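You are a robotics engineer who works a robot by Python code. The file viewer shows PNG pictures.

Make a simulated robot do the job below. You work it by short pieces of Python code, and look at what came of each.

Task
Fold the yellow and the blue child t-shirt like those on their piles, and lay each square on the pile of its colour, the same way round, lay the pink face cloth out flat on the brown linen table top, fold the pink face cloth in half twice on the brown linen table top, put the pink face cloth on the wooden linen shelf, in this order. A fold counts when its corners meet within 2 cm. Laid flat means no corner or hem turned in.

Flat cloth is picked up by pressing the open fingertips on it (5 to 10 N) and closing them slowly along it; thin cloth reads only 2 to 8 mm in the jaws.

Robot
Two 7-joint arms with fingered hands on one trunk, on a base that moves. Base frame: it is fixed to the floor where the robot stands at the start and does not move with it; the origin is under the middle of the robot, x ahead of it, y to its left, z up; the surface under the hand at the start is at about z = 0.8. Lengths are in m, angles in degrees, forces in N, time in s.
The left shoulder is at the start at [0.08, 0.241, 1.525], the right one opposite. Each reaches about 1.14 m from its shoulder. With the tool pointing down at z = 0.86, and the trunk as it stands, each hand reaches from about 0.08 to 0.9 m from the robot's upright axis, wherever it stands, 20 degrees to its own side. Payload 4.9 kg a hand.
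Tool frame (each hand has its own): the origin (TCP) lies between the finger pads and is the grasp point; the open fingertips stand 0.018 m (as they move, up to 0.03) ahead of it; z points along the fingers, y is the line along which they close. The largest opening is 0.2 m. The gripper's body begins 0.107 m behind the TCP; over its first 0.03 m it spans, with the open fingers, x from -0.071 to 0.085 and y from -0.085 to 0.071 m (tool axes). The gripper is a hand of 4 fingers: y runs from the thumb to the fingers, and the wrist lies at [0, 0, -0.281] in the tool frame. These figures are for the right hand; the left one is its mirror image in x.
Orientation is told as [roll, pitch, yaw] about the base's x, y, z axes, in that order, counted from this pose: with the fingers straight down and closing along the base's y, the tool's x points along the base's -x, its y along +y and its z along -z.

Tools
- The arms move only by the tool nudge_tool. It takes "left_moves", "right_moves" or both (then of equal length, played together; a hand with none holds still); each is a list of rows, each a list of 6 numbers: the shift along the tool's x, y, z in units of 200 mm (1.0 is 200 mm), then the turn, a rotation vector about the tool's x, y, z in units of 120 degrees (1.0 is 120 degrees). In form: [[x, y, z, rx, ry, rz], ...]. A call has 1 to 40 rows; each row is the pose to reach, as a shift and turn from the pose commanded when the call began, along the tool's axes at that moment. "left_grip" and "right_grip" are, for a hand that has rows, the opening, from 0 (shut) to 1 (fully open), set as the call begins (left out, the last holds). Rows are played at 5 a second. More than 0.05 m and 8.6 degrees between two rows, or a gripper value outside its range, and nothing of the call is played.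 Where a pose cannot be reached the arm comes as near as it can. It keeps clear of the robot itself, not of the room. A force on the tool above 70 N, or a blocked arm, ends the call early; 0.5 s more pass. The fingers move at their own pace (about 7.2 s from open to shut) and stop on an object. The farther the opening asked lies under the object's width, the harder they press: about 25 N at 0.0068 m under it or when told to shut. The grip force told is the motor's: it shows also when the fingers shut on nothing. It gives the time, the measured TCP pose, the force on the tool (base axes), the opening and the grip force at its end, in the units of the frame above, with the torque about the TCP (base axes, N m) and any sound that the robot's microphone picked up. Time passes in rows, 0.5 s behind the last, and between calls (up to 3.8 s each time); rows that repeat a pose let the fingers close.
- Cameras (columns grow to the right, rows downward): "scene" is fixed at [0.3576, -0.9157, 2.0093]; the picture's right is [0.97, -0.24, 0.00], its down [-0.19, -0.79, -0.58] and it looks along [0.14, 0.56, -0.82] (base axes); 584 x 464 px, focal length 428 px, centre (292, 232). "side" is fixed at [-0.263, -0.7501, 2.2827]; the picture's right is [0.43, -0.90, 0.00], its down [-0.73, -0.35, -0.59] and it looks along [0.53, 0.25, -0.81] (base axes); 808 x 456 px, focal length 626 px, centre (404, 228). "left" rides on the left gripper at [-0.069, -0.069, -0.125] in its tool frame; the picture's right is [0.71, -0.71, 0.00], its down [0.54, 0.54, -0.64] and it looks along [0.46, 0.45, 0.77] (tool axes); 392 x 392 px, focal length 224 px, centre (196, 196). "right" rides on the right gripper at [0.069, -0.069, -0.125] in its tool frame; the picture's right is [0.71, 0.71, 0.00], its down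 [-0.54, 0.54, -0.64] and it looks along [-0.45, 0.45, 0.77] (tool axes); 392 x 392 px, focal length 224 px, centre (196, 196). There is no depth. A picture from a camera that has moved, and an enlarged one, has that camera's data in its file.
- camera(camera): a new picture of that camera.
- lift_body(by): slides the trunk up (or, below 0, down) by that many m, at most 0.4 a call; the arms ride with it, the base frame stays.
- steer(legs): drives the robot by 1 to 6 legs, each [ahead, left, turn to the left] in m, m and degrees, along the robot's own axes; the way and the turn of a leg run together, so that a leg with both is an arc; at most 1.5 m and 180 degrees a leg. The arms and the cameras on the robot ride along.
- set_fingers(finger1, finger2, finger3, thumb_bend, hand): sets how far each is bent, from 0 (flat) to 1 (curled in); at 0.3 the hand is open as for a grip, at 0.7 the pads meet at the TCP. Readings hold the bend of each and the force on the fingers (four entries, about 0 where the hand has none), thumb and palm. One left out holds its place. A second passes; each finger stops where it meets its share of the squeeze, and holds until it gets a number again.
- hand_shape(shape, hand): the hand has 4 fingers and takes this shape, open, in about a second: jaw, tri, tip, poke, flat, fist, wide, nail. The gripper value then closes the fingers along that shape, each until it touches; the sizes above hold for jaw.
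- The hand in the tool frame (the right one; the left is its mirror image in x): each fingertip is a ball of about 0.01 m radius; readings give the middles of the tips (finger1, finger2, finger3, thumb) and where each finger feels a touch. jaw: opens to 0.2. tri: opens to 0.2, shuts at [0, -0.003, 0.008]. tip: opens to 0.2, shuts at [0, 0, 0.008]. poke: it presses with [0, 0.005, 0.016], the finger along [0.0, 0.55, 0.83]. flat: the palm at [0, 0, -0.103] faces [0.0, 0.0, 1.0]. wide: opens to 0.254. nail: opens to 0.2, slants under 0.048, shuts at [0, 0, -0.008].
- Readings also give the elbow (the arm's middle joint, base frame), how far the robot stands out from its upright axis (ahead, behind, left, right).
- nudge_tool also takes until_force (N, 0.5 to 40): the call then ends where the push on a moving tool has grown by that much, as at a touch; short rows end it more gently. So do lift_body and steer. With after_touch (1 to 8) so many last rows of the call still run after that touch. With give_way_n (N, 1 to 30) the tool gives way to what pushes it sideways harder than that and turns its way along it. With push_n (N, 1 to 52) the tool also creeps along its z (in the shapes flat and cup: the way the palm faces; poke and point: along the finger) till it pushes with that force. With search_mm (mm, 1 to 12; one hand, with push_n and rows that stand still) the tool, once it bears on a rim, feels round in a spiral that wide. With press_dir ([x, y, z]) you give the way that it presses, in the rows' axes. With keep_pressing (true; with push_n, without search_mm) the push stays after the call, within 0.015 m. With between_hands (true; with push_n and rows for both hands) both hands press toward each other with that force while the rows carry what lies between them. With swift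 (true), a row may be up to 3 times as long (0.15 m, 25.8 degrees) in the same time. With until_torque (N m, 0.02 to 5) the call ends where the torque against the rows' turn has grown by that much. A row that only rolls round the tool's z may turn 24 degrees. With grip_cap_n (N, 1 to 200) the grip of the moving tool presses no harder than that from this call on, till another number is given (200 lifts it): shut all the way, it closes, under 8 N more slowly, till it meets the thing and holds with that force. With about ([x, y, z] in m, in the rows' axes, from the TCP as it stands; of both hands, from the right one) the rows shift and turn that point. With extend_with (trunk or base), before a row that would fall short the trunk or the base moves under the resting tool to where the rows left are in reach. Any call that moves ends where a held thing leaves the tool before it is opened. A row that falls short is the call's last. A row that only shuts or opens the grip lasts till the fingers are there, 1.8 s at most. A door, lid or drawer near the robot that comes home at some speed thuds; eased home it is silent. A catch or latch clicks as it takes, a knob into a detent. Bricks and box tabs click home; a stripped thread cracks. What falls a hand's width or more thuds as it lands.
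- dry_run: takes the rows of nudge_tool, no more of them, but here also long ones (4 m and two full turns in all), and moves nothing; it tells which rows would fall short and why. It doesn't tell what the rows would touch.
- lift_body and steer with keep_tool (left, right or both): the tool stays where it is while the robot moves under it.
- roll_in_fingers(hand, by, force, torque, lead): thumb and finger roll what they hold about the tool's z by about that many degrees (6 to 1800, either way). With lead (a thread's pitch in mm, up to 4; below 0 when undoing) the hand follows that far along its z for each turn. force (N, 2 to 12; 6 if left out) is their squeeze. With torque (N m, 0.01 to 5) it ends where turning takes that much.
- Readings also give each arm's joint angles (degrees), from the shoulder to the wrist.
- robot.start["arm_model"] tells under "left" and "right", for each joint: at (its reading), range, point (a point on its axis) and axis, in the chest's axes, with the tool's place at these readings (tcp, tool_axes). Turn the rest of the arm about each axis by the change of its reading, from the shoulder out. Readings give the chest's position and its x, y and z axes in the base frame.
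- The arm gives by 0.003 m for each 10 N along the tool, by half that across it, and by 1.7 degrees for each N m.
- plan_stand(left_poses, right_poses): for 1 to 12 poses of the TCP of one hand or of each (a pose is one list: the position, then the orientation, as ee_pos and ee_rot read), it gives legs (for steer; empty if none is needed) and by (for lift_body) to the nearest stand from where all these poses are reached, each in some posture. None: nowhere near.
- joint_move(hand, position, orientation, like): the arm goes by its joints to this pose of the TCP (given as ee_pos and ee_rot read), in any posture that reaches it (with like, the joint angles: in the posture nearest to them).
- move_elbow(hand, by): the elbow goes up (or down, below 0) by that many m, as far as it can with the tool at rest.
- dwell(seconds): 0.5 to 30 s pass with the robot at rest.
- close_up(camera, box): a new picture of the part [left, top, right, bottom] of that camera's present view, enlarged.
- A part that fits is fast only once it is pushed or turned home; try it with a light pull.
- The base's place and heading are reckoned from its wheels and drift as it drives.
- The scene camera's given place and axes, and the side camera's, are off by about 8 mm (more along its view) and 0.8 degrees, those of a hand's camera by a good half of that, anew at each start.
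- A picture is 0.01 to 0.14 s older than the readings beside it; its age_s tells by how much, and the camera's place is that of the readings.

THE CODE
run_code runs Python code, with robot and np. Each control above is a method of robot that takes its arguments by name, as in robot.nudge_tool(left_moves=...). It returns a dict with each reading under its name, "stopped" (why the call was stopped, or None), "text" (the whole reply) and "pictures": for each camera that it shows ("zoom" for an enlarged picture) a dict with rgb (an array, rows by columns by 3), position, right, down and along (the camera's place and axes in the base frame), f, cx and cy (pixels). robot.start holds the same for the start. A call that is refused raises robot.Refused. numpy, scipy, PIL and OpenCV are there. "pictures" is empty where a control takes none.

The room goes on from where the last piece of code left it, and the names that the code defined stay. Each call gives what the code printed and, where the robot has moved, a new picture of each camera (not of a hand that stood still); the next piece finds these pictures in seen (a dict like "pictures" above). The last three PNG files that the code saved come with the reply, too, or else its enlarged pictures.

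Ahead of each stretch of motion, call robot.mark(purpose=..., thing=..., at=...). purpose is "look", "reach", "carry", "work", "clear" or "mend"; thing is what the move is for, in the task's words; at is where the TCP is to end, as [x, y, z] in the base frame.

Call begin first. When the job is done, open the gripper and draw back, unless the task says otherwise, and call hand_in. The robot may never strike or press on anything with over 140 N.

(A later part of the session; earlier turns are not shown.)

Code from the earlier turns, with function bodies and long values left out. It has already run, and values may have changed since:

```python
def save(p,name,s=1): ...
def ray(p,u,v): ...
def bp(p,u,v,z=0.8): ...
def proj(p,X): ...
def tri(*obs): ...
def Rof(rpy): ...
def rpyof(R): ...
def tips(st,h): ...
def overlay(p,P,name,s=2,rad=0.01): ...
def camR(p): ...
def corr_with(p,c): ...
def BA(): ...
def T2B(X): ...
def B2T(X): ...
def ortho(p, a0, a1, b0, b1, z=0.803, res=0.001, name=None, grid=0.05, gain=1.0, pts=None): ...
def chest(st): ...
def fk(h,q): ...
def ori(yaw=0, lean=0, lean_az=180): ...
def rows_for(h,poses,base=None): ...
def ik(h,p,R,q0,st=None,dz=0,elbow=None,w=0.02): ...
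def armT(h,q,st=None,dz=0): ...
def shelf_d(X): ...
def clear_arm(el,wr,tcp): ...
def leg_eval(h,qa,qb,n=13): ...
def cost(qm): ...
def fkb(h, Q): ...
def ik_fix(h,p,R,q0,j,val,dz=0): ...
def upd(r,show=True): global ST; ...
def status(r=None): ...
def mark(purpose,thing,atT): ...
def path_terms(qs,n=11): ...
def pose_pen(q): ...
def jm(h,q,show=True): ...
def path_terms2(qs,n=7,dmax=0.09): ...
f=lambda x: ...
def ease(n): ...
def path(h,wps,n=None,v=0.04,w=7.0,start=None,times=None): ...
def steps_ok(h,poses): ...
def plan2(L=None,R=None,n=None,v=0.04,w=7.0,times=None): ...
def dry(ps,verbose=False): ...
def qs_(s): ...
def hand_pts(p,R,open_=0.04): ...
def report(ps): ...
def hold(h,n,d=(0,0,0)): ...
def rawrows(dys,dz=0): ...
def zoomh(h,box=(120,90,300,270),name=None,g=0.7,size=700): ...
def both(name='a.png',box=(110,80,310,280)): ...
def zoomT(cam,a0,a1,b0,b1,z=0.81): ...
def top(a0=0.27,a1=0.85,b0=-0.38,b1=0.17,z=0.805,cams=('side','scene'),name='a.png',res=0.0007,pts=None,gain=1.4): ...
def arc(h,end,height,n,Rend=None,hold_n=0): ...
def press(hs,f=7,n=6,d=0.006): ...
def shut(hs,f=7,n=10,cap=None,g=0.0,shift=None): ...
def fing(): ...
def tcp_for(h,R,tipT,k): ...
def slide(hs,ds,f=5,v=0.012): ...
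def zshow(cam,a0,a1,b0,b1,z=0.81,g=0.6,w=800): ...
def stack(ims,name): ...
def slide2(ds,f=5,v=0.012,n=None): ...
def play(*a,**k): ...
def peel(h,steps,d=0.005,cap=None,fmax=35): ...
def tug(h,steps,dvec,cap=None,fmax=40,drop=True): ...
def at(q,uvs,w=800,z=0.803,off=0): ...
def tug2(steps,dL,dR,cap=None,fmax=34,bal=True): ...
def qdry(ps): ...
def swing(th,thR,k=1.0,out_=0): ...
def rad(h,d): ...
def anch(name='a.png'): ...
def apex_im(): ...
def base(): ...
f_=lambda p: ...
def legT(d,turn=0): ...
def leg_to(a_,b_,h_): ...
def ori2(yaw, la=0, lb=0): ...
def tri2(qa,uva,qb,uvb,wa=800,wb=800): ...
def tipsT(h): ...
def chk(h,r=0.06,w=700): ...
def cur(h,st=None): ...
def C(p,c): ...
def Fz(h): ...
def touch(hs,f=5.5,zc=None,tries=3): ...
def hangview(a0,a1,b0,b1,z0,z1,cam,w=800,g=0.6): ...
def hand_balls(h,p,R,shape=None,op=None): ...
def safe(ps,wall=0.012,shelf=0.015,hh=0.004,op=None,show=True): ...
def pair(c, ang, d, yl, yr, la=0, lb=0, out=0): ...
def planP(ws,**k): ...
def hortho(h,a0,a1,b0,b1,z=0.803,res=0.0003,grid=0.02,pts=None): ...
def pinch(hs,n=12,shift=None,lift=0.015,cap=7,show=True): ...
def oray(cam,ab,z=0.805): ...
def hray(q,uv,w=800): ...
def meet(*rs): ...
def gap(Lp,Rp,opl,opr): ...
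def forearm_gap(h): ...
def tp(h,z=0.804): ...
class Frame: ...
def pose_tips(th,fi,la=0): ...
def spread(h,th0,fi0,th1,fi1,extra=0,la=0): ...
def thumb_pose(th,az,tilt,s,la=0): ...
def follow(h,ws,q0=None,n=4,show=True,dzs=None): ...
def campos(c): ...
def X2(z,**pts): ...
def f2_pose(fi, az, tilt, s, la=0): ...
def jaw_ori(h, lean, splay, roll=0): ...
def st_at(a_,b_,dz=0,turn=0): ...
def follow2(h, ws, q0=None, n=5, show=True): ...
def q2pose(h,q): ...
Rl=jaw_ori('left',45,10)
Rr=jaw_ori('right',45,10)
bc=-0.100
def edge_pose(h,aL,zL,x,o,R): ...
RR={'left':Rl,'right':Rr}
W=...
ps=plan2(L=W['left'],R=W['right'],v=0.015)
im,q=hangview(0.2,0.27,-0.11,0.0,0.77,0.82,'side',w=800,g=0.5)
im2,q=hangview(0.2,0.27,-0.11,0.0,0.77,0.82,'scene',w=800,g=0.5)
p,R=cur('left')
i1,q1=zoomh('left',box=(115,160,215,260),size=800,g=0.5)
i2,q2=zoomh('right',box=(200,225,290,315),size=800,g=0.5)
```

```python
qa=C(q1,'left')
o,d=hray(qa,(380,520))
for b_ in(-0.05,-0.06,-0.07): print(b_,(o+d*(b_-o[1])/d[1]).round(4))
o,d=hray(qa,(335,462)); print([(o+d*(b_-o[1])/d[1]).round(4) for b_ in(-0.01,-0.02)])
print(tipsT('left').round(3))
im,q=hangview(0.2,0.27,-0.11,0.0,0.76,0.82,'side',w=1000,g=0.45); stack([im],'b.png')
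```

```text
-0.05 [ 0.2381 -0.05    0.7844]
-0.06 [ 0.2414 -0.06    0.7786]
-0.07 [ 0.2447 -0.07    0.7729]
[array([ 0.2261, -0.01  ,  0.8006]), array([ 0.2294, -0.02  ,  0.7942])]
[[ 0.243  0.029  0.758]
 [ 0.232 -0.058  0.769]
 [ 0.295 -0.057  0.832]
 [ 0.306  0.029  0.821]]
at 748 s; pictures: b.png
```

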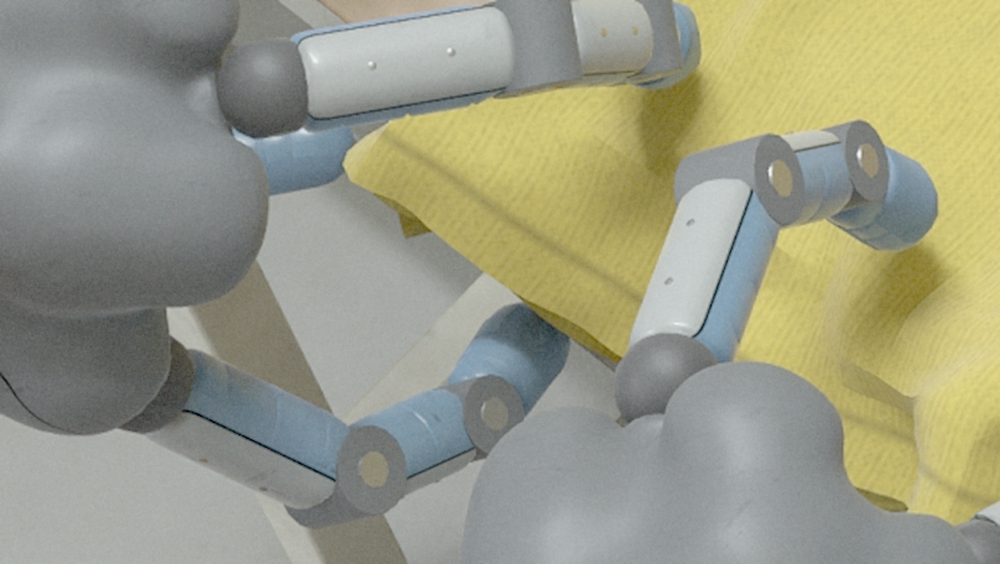

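```python
R2=jaw_ori('left',45,2)
WL=[edge_pose('left',0.240,0.766,0.100,0.105,jaw_ori('left',45,6)),edge_pose('left',0.2445,0.772,0.112,0.105,R2),edge_pose('left',0.2435,0.803,0.112,0.105,R2)]
WR=[edge_pose('right',0.236,0.775,0.087,0.105,jaw_ori('right',45,7)),edge_pose('right',0.2435,0.776,0.100,0.105,jaw_ori('right',45,3)),edge_pose('right',0.2435,0.803,0.100,0.105,jaw_ori('right',45,3))]
ps=plan2(L=WL,R=WR,n=8,times=[1,2,4]); play(ps)
print(tipsT('left').round(3)); print(tipsT('right').round(3))
i1,q1=zoomh('left',box=(80,80,310,310),size=800,g=0.55); i2,q2=zoomh('right',box=(80,80,310,310),size=800,g=0.55)
stack([i1,i2],'a.png')
im,q=hangview(0.2,0.3,-0.23,0.03,0.77,0.84,'side',w=1000,g=0.5); stack([im],'b.png')
```

```text
t 750.9 stopped None {}
  left [0.2698 0.0119 0.8396] z [ 0.71 -0.03 -0.71] y [-0.52 -0.71 -0.48] F [ 0.5  0.2 -2.2] w 0.1046 gf 0.0 q [  52   62 -135  134   -6  -88  -35] el [0.08 0.42 1.12]
  right [ 0.2692 -0.1993  0.8401] z [ 0.7   0.06 -0.71] y [-0.53  0.71 -0.47] F [-0.7 -2.7 -1.8] w 0.1046 gf 0.1 q [  52   62 -135  134   -6  -86  -35] el [ 0.08 -0.63  1.13]
[[ 0.245  0.056  0.802]
 [ 0.242 -0.032  0.803]
 [ 0.305 -0.032  0.866]
 [ 0.308  0.055  0.865]]
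[[ 0.245 -0.243  0.802]
 [ 0.242 -0.155  0.806]
 [ 0.305 -0.155  0.867]
 [ 0.308 -0.242  0.864]]
at 751 s; pictures: scene, right, left, side, a.png, b.png
```

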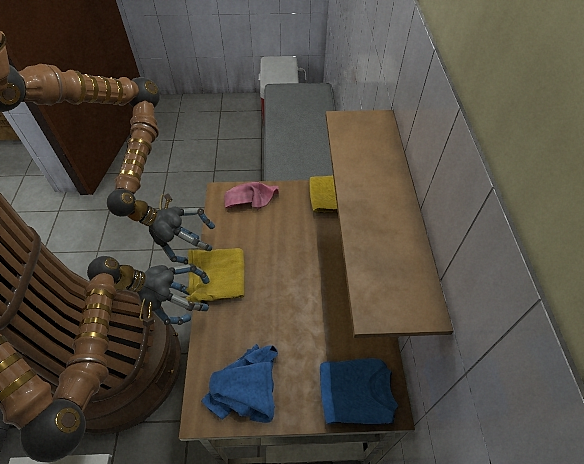

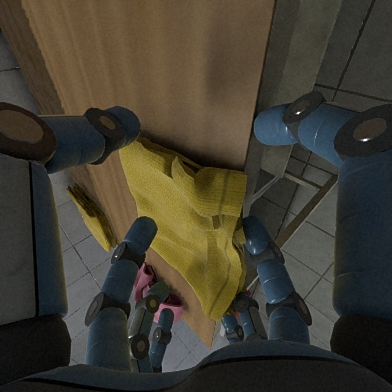

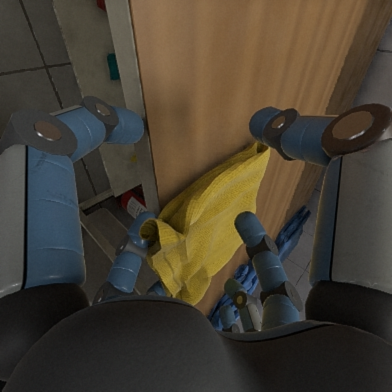

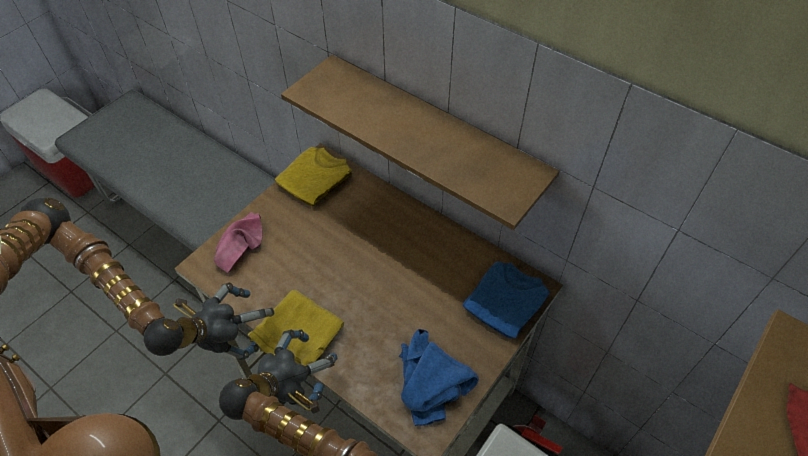

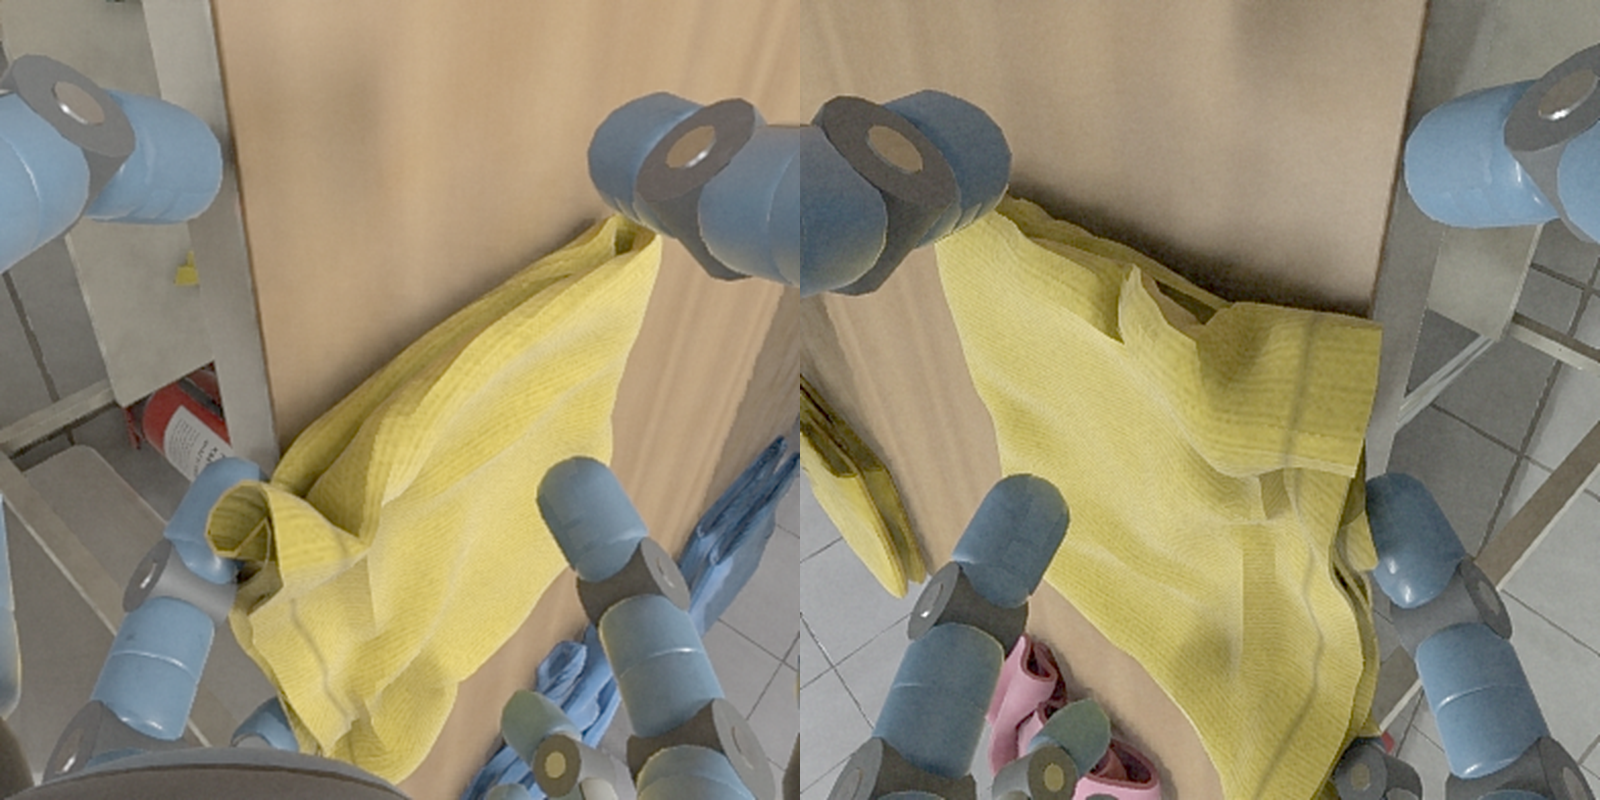

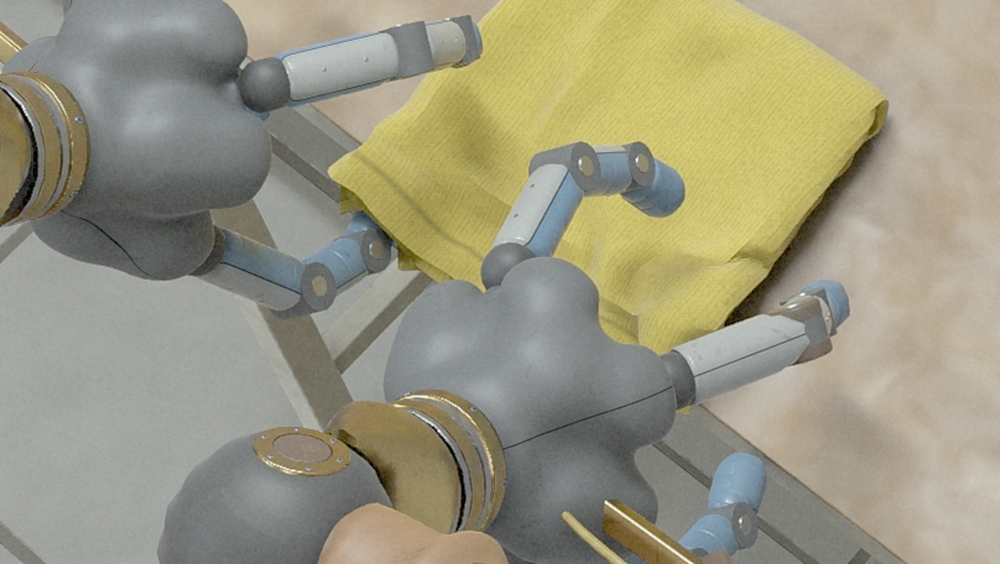

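```python
def tips_at(p,R,o):
    r_=o/2+0.01; return p+np.array([[r_,0,0.008],[0,r_,0.008],[-r_,0,0.008],[0,-r_,0.008]])@R.T
def edge_pose2(h,a_in,z_in,b_in,o,R):
    # place the inner lower tip
    T=tips_at(np.zeros(3),R,o); sg=1 if h=='left' else -1; low=np.argsort(T[:,2])[:2]; k=low[np.argmin(sg*T[low,1])]
    return np.array([a_in,b_in,z_in])-T[k],R
for rl in(-8,8): print(rl,tips_at(*edge_pose2('left',0.243,0.806,-0.055,0.045,jaw_ori('left',45,8,rl)),0.045).round(3).tolist(),tips_at(*edge_pose2('right',0.243,0.806,-0.145,0.045,jaw_ori('right',45,8,rl)),0.045).round(3).tolist())
```

```text
-8 [[0.276, -0.049, 0.838], [0.243, -0.055, 0.806], [0.243, -0.01, 0.797], [0.276, -0.004, 0.829]] [[0.243, -0.19, 0.797], [0.243, -0.145, 0.806], [0.276, -0.151, 0.838], [0.276, -0.196, 0.829]]
8 [[0.275, -0.061, 0.839], [0.243, -0.055, 0.806], [0.252, -0.01, 0.806], [0.284, -0.016, 0.839]] [[0.252, -0.19, 0.806], [0.243, -0.145, 0.806], [0.275, -0.139, 0.839], [0.284, -0.184, 0.839]]
at 751 s; pictures: none, as the robot has not moved
```

```python
n=11; ps={}
for h,b0_,b1_,sp0 in(('left',-0.032,-0.054,2),('right',-0.155,-0.146,3)):
    L=[]
    for i in range(n+1):
        u=min(1,(i+1)/n); o=0.105+(0.045-0.105)*u; k=min(1,u*2)
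        L.append(edge_pose2(h,0.2425,0.804+0.003*u,b0_+(b1_-b0_)*u,o,jaw_ori(h,45,sp0+(8-sp0)*k,-8*k)))
    ps[h]=L
print(min(gap(ps['left'][i],ps['right'][i],0.105-0.06*i/n,0.105-0.06*i/n) for i in range(n+1)))
play(ps,lg=0.045/0.2,rg_=0.045/0.2,grip_cap_n=30)
print(tipsT('left').round(3)); print(tipsT('right').round(3))
i1,q1=zoomh('left',box=(100,100,290,290),size=800,g=0.55); i2,q2=zoomh('right',box=(100,100,290,290),size=800,g=0.55)
stack([i1,i2],'a.png')
im,q=hangview(0.2,0.3,-0.23,0.03,0.77,0.84,'side',w=800,g=0.5); im2,q=hangview(0.2,0.33,-0.23,0.03,0.77,0.84,'scene',w=800,g=0.5); stack([im,im2],'b.png')
```

```text
0.007808320867420391
t 753.5 stopped None {}
  left [ 0.2532 -0.0272  0.824 ] z [ 0.7  -0.14 -0.7 ] y [-0.5  -0.79 -0.35] F [-0.5  0.1 -1.1] w 0.0451 gf 0.1 q [  54   58 -136  132  -10  -82  -30] el [0.06 0.41 1.09]
  right [ 0.2533 -0.1736  0.824 ] z [ 0.7   0.13 -0.7 ] y [-0.5   0.79 -0.35] F [-1.  -3.7  0. ] w 0.038 gf 0.5 q [  54   58 -137  132  -10  -82  -29] el [ 0.06 -0.62  1.1 ]
[[ 0.242 -0.009  0.798]
 [ 0.243 -0.054  0.807]
 [ 0.276 -0.047  0.839]
 [ 0.276 -0.002  0.83 ]]
[[ 0.245 -0.189  0.802]
 [ 0.244 -0.15   0.808]
 [ 0.271 -0.157  0.834]
 [ 0.27  -0.194  0.828]]
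at 754 s; pictures: scene, right, left, side, a.png, b.png
```

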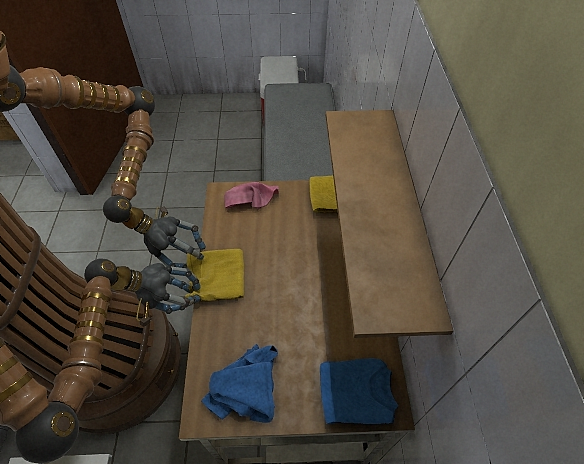

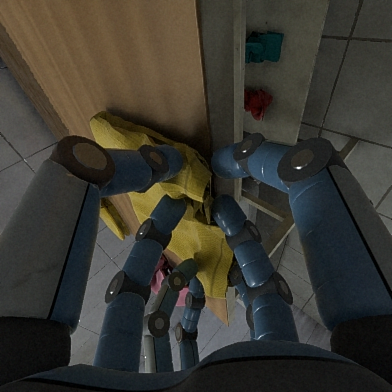

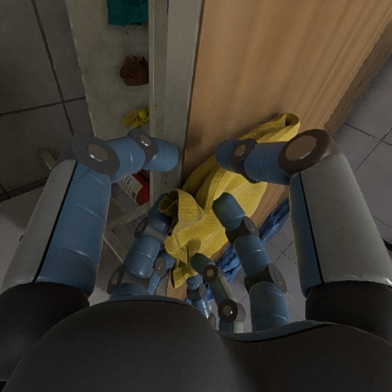

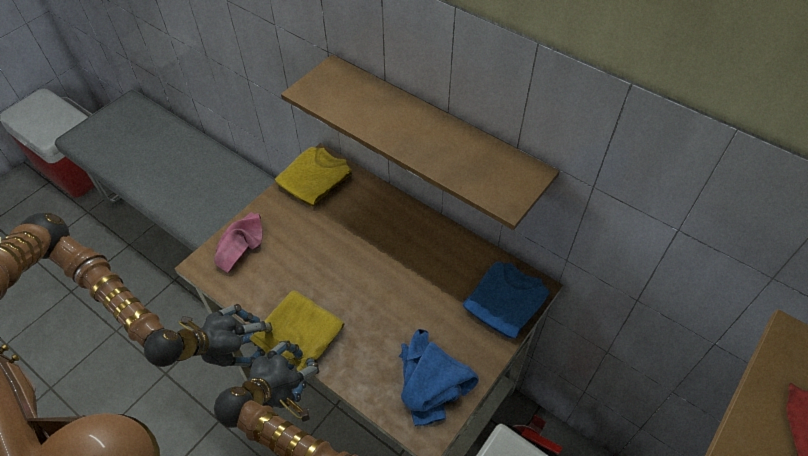

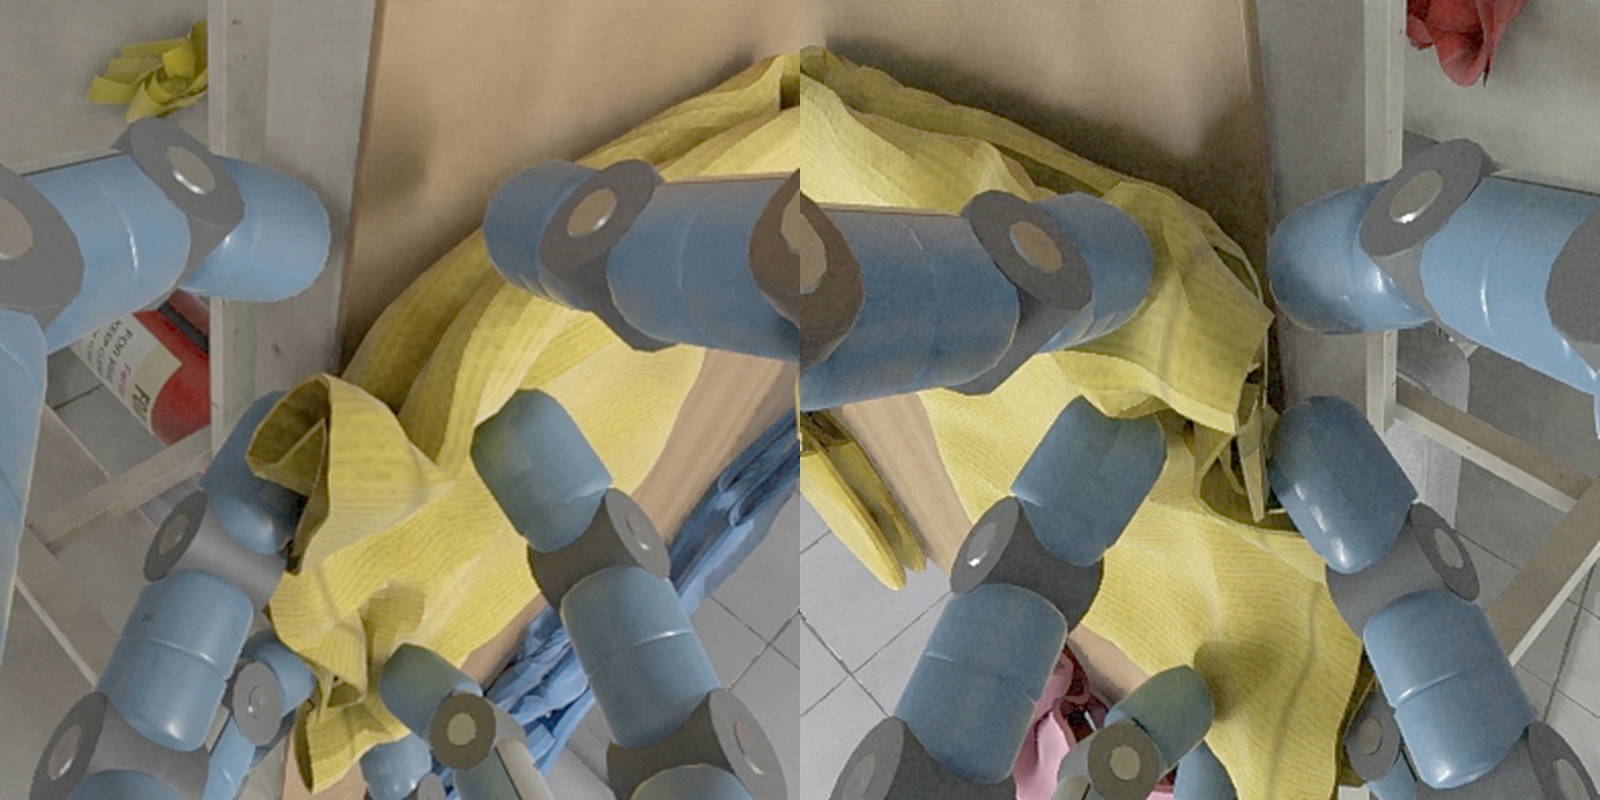

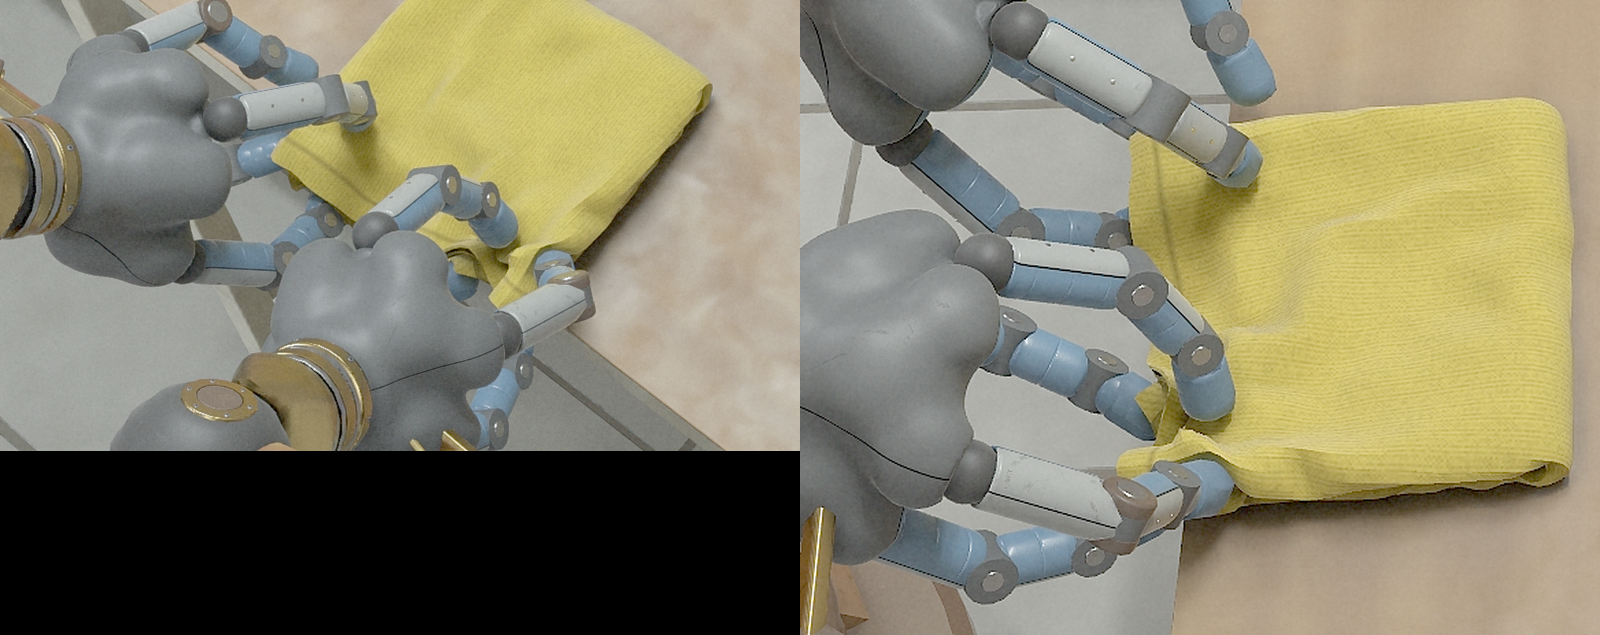

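```python
RL8=jaw_ori('left',45,8,-8); RR8=jaw_ori('right',45,8,-8)
WL=[edge_pose2('left',0.245,0.822,-0.055,0.045,RL8),edge_pose2('left',0.260,0.823,-0.056,0.045,RL8)]
WR=[edge_pose2('right',0.246,0.823,-0.152,0.045,RR8),edge_pose2('right',0.262,0.823,-0.154,0.045,RR8)]
ps=plan2(L=WL,R=WR,n=6); play(ps)
print(tipsT('left').round(3)); print(tipsT('right').round(3))
i1,q1=zoomh('left',box=(100,100,290,290),size=800,g=0.55); i2,q2=zoomh('right',box=(100,100,290,290),size=800,g=0.55)
stack([i1,i2],'a.png')
im,q=hangview(0.2,0.3,-0.23,0.03,0.77,0.84,'side',w=800,g=0.5); im2,q=hangview(0.2,0.33,-0.23,0.03,0.77,0.84,'scene',w=800,g=0.5); stack([im,im2],'b.png')
```

```text
t 755.6 stopped None {}
  left [ 0.2706 -0.0297  0.8402] z [ 0.7  -0.14 -0.7 ] y [-0.5  -0.79 -0.35] F [-1.1  0.1 -0.7] w 0.0451 gf 0.0 q [  53   58 -133  133   -7  -82  -31] el [0.07 0.41 1.1 ]
  right [ 0.2731 -0.1804  0.8397] z [ 0.7   0.14 -0.7 ] y [-0.5   0.79 -0.35] F [-3.2 -0.9 -2.6] w 0.0373 gf 0.8 q [  55   60 -134  133   -7  -80  -30] el [ 0.06 -0.63  1.11]
[[ 0.26  -0.012  0.815]
 [ 0.261 -0.057  0.823]
 [ 0.293 -0.05   0.855]
 [ 0.293 -0.005  0.846]]
[[ 0.265 -0.196  0.818]
 [ 0.264 -0.157  0.824]
 [ 0.291 -0.164  0.851]
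 [ 0.292 -0.202  0.844]]
at 756 s; pictures: scene, right, left, side, a.png, b.png
```

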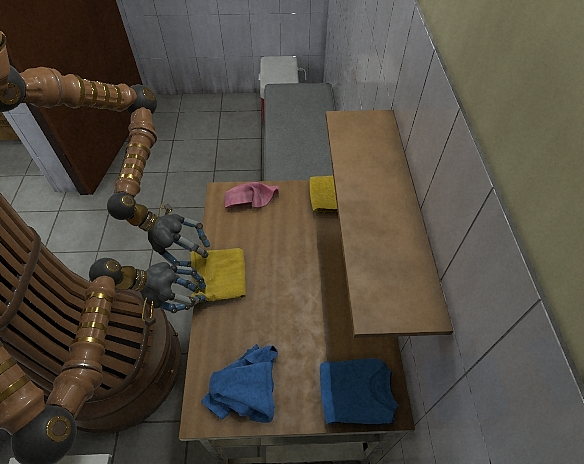

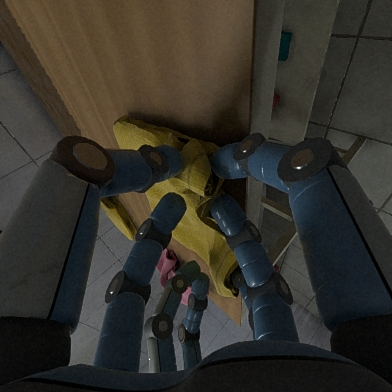

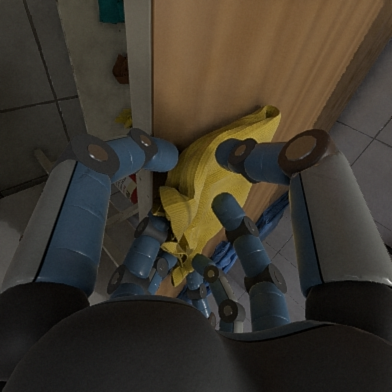

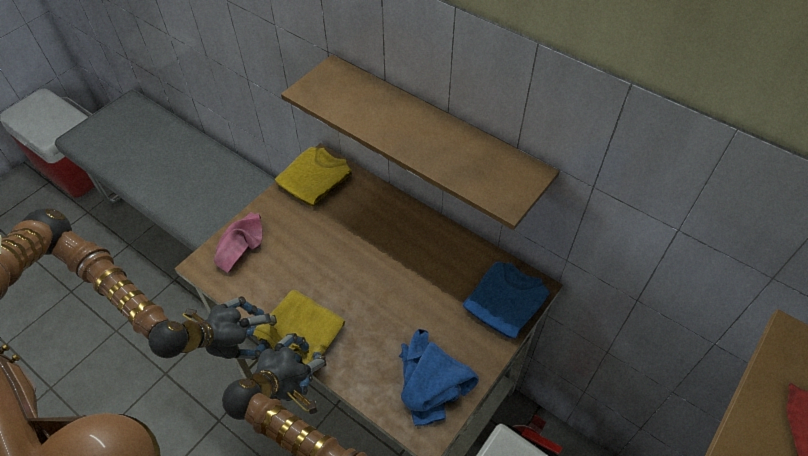

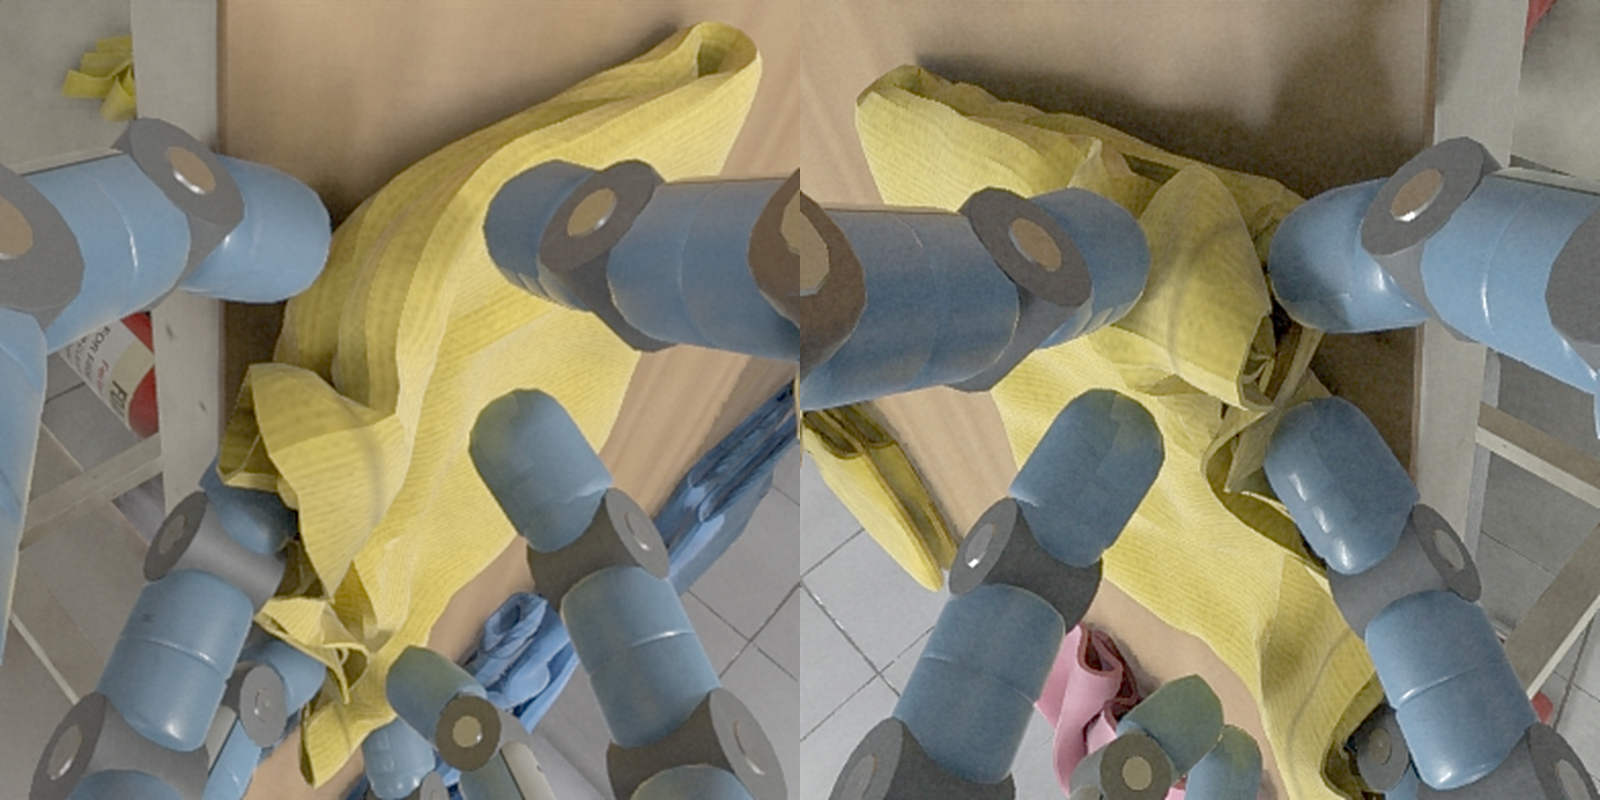

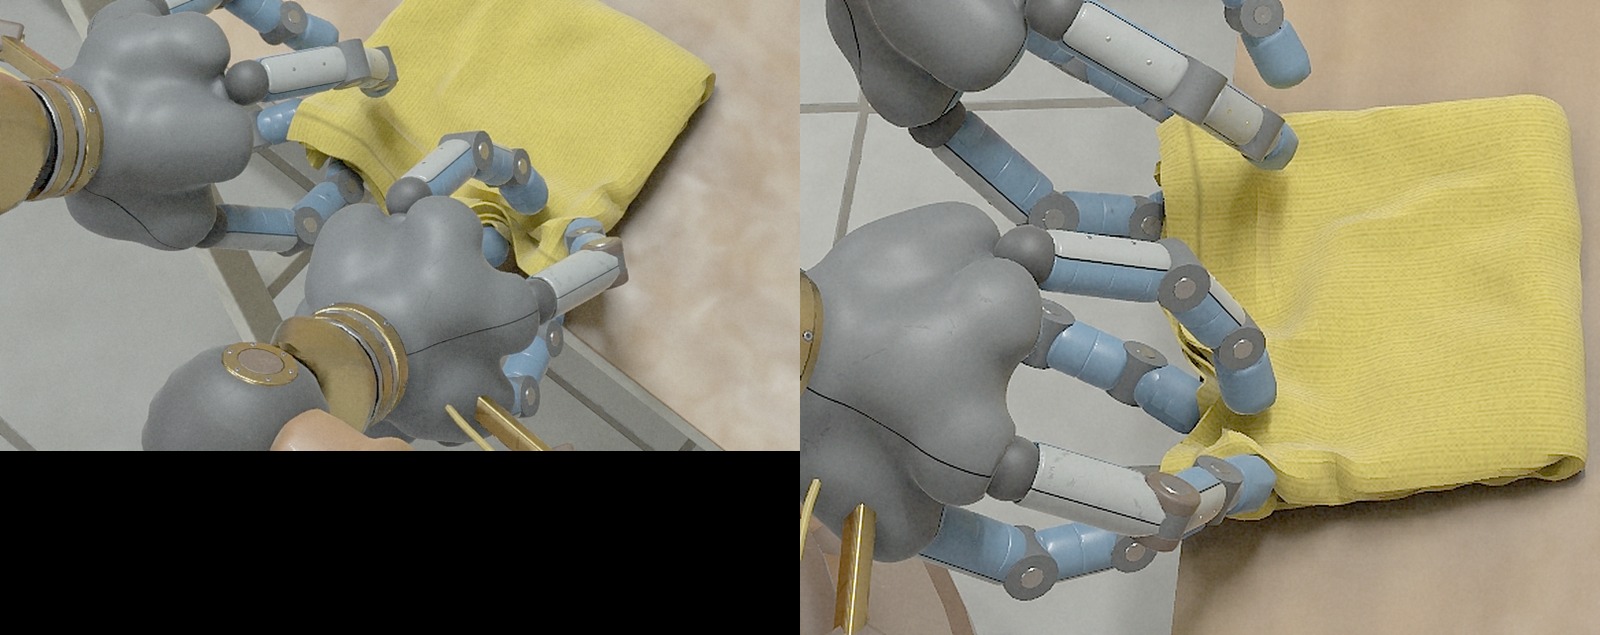

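```python
n=9; L=[];Rr_=[]
for i in range(n):
    u=min(1,(i+1)/6); o=0.045+(0.016-0.045)*u
    L.append(edge_pose2('left',0.262+0.003*u,0.825+0.004*u,-0.057+0.004*u,o,jaw_ori('left',45+8*min(1,u*1.5),8,-8-5*min(1,u*2))))
    k=min(1,(i+1)/5)
    Rr_.append(edge_pose2('right',0.262-0.034*k,0.823-0.012*k**2,-0.154-0.012*k,0.05,RR8))
ps={'left':L,'right':Rr_}
play(ps,lg=0.0,rg_=0.052/0.2,grip_cap_n=7)
print(tipsT('left').round(3)); print(tipsT('right').round(3)); fing()
i1,q1=zoomh('left',box=(100,100,290,290),size=800,g=0.55); i2,q2=zoomh('right',box=(100,100,290,290),size=800,g=0.55)
stack([i1,i2],'a.png')
im,q=hangview(0.2,0.3,-0.23,0.03,0.77,0.84,'side',w=800,g=0.5); im2,q=hangview(0.2,0.33,-0.23,0.03,0.77,0.84,'scene',w=800,g=0.5); stack([im,im2],'b.png')
```

```text
t 757.8 stopped None {}
  left [ 0.2664 -0.0359  0.8397] z [ 0.79 -0.14 -0.6 ] y [-0.42 -0.84 -0.35] F [-2.   0.2 -1.3] w 0.0 gf 6.6 q [  55   55 -138  131  -21  -83  -26] el [0.04 0.41 1.08]
  right [ 0.2396 -0.195   0.8294] z [ 0.7   0.14 -0.7 ] y [-0.51  0.79 -0.34] F [-0.2 -2.6 -1.3] w 0.0514 gf 0.0 q [  58   61 -140  135  -11  -80  -28] el [ 0.04 -0.65  1.11]
[[ 0.268 -0.032  0.822]
 [ 0.268 -0.049  0.827]
 [ 0.28  -0.043  0.843]
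 [ 0.279 -0.028  0.837]]
[[ 0.227 -0.216  0.802]
 [ 0.228 -0.167  0.811]
 [ 0.264 -0.173  0.845]
 [ 0.264 -0.222  0.836]]
  left ff [0.0, 0.0, 0.0, 0.0, 0.1, 0.0] tips [[-14, 2, 11], [-1, 15, 11], [13, -1, 10], [0, -11, 10]]
  right ff [0.0, 0.0, 0.0, 0.1, 0.0, 0.1] tips [[36, 0, 8], [1, 34, 8], [-35, 0, 9], [0, -36, 9]]
at 758 s; pictures: scene, right, left, side, a.png, b.png
```

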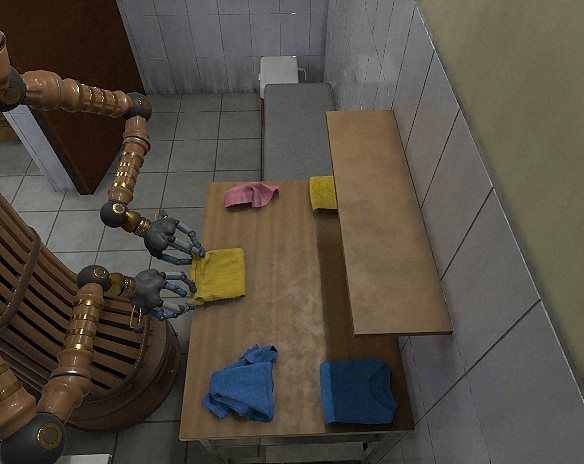

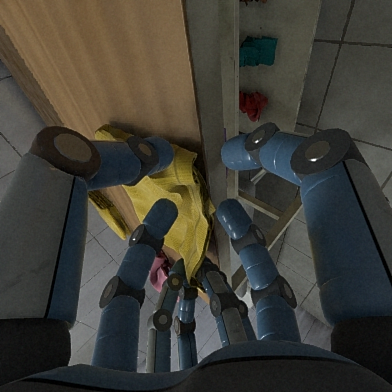

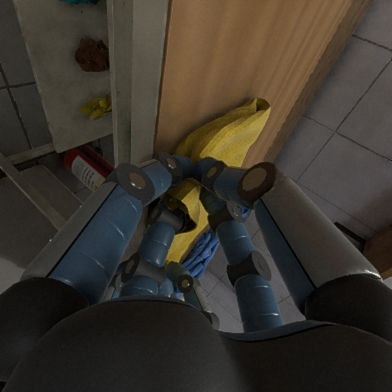

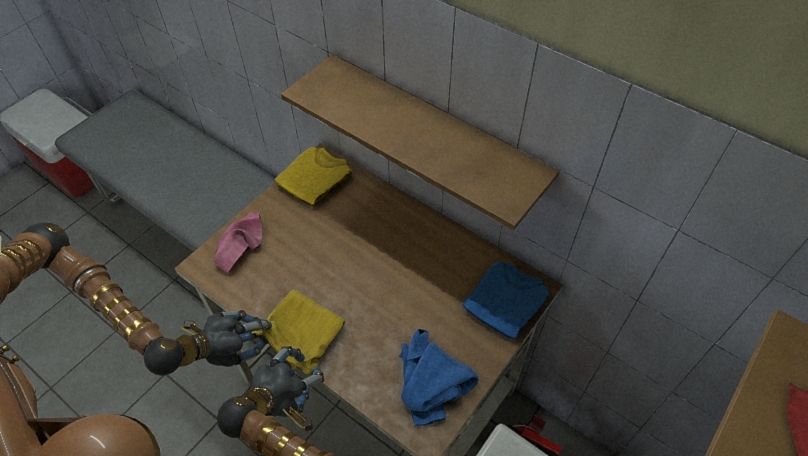

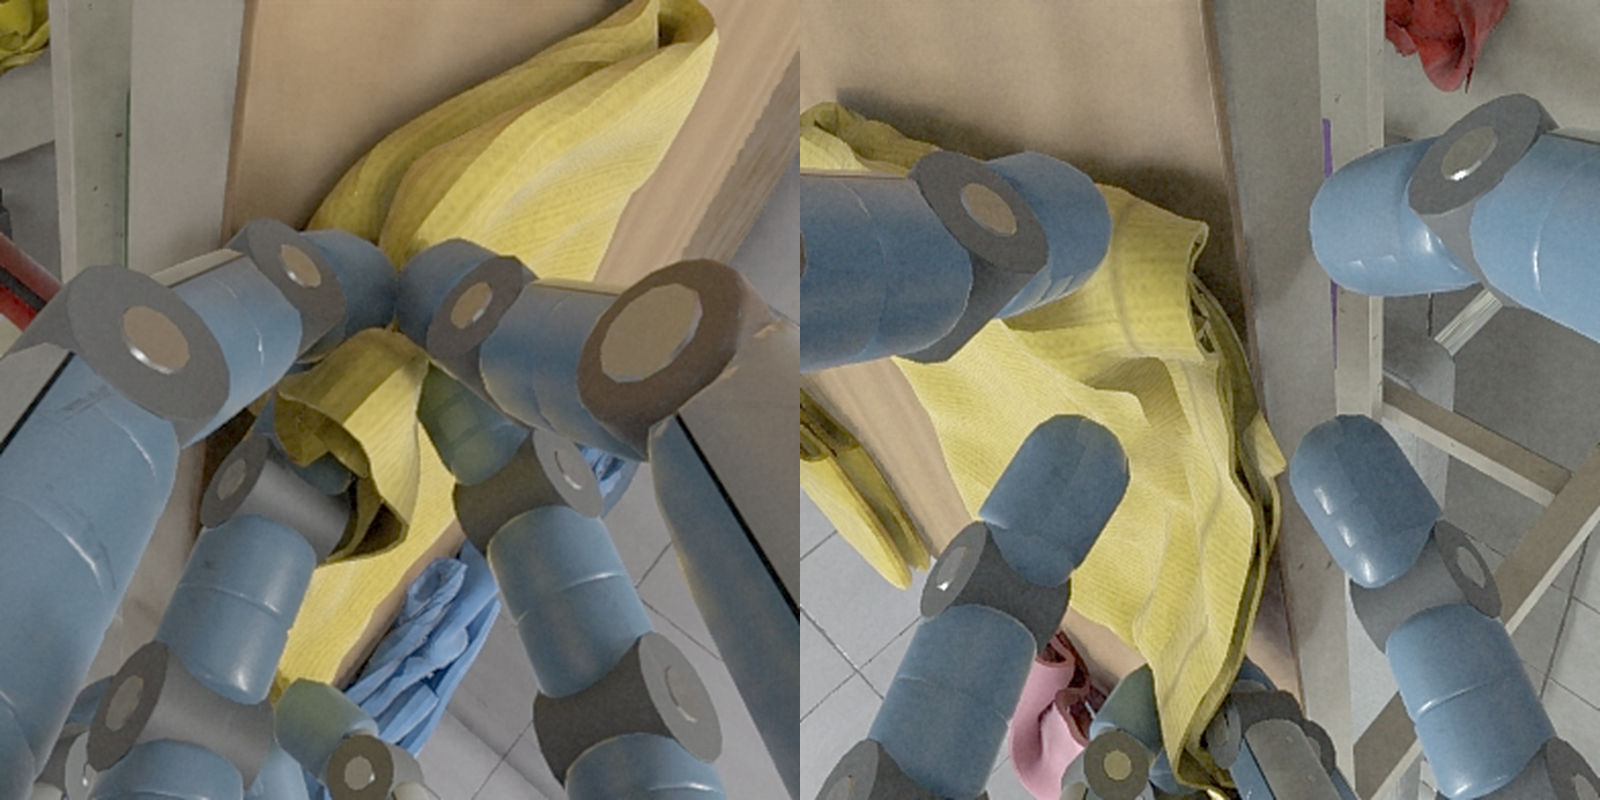

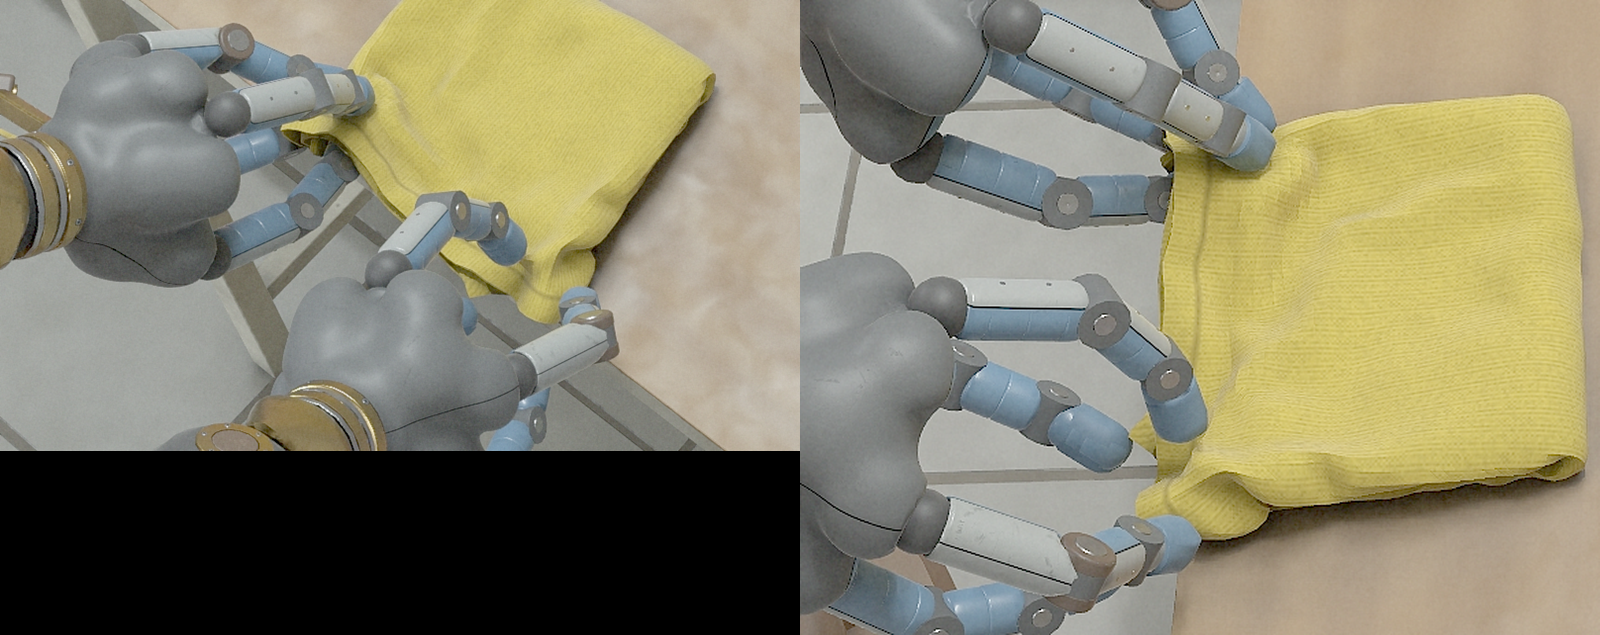

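```python
p,R=cur('left'); R3=jaw_ori('right',45,5,-4)
ps=plan2(L=[(p+[-0.012,0.016,0.006],R),(p+[-0.028,0.034,0.008],R)],R=[edge_pose2('right',0.205,0.800,-0.160,0.08,RR8),edge_pose2('right',0.203,0.783,-0.135,0.102,R3)],n=10)
play(ps,rg_=0.102/0.2)
print(tipsT('right').round(3))
i1,q1=zoomh('left',box=(100,100,290,290),size=800,g=0.55); i2,q2=zoomh('right',box=(80,80,310,310),size=800,g=0.55)
stack([i1,i2],'a.png')
qs=top(0.17,0.47,-0.22,0.08,z=0.805,res=0.000375,name='b.png')
```

```text
t 760.4 stopped None {}
  left [ 0.2382 -0.0023  0.8481] z [ 0.79 -0.14 -0.6 ] y [-0.42 -0.84 -0.35] F [-0.2 -1.1 -1.2] w 0.0 gf 7.5 q [  59   58 -144  136  -24  -83  -23] el [0.03 0.44 1.1 ]
  right [ 0.2284 -0.1812  0.8133] z [ 0.71  0.09 -0.7 ] y [-0.51  0.75 -0.42] F [-0.3 -2.5 -0.7] w 0.101 gf 0.1 q [  54   57 -140  133  -13  -87  -31] el [ 0.05 -0.62  1.09]
[[ 0.203 -0.22   0.773]
 [ 0.203 -0.134  0.782]
 [ 0.265 -0.142  0.842]
 [ 0.265 -0.226  0.833]]
at 761 s; pictures: scene, right, left, side, a.png, b.png
```

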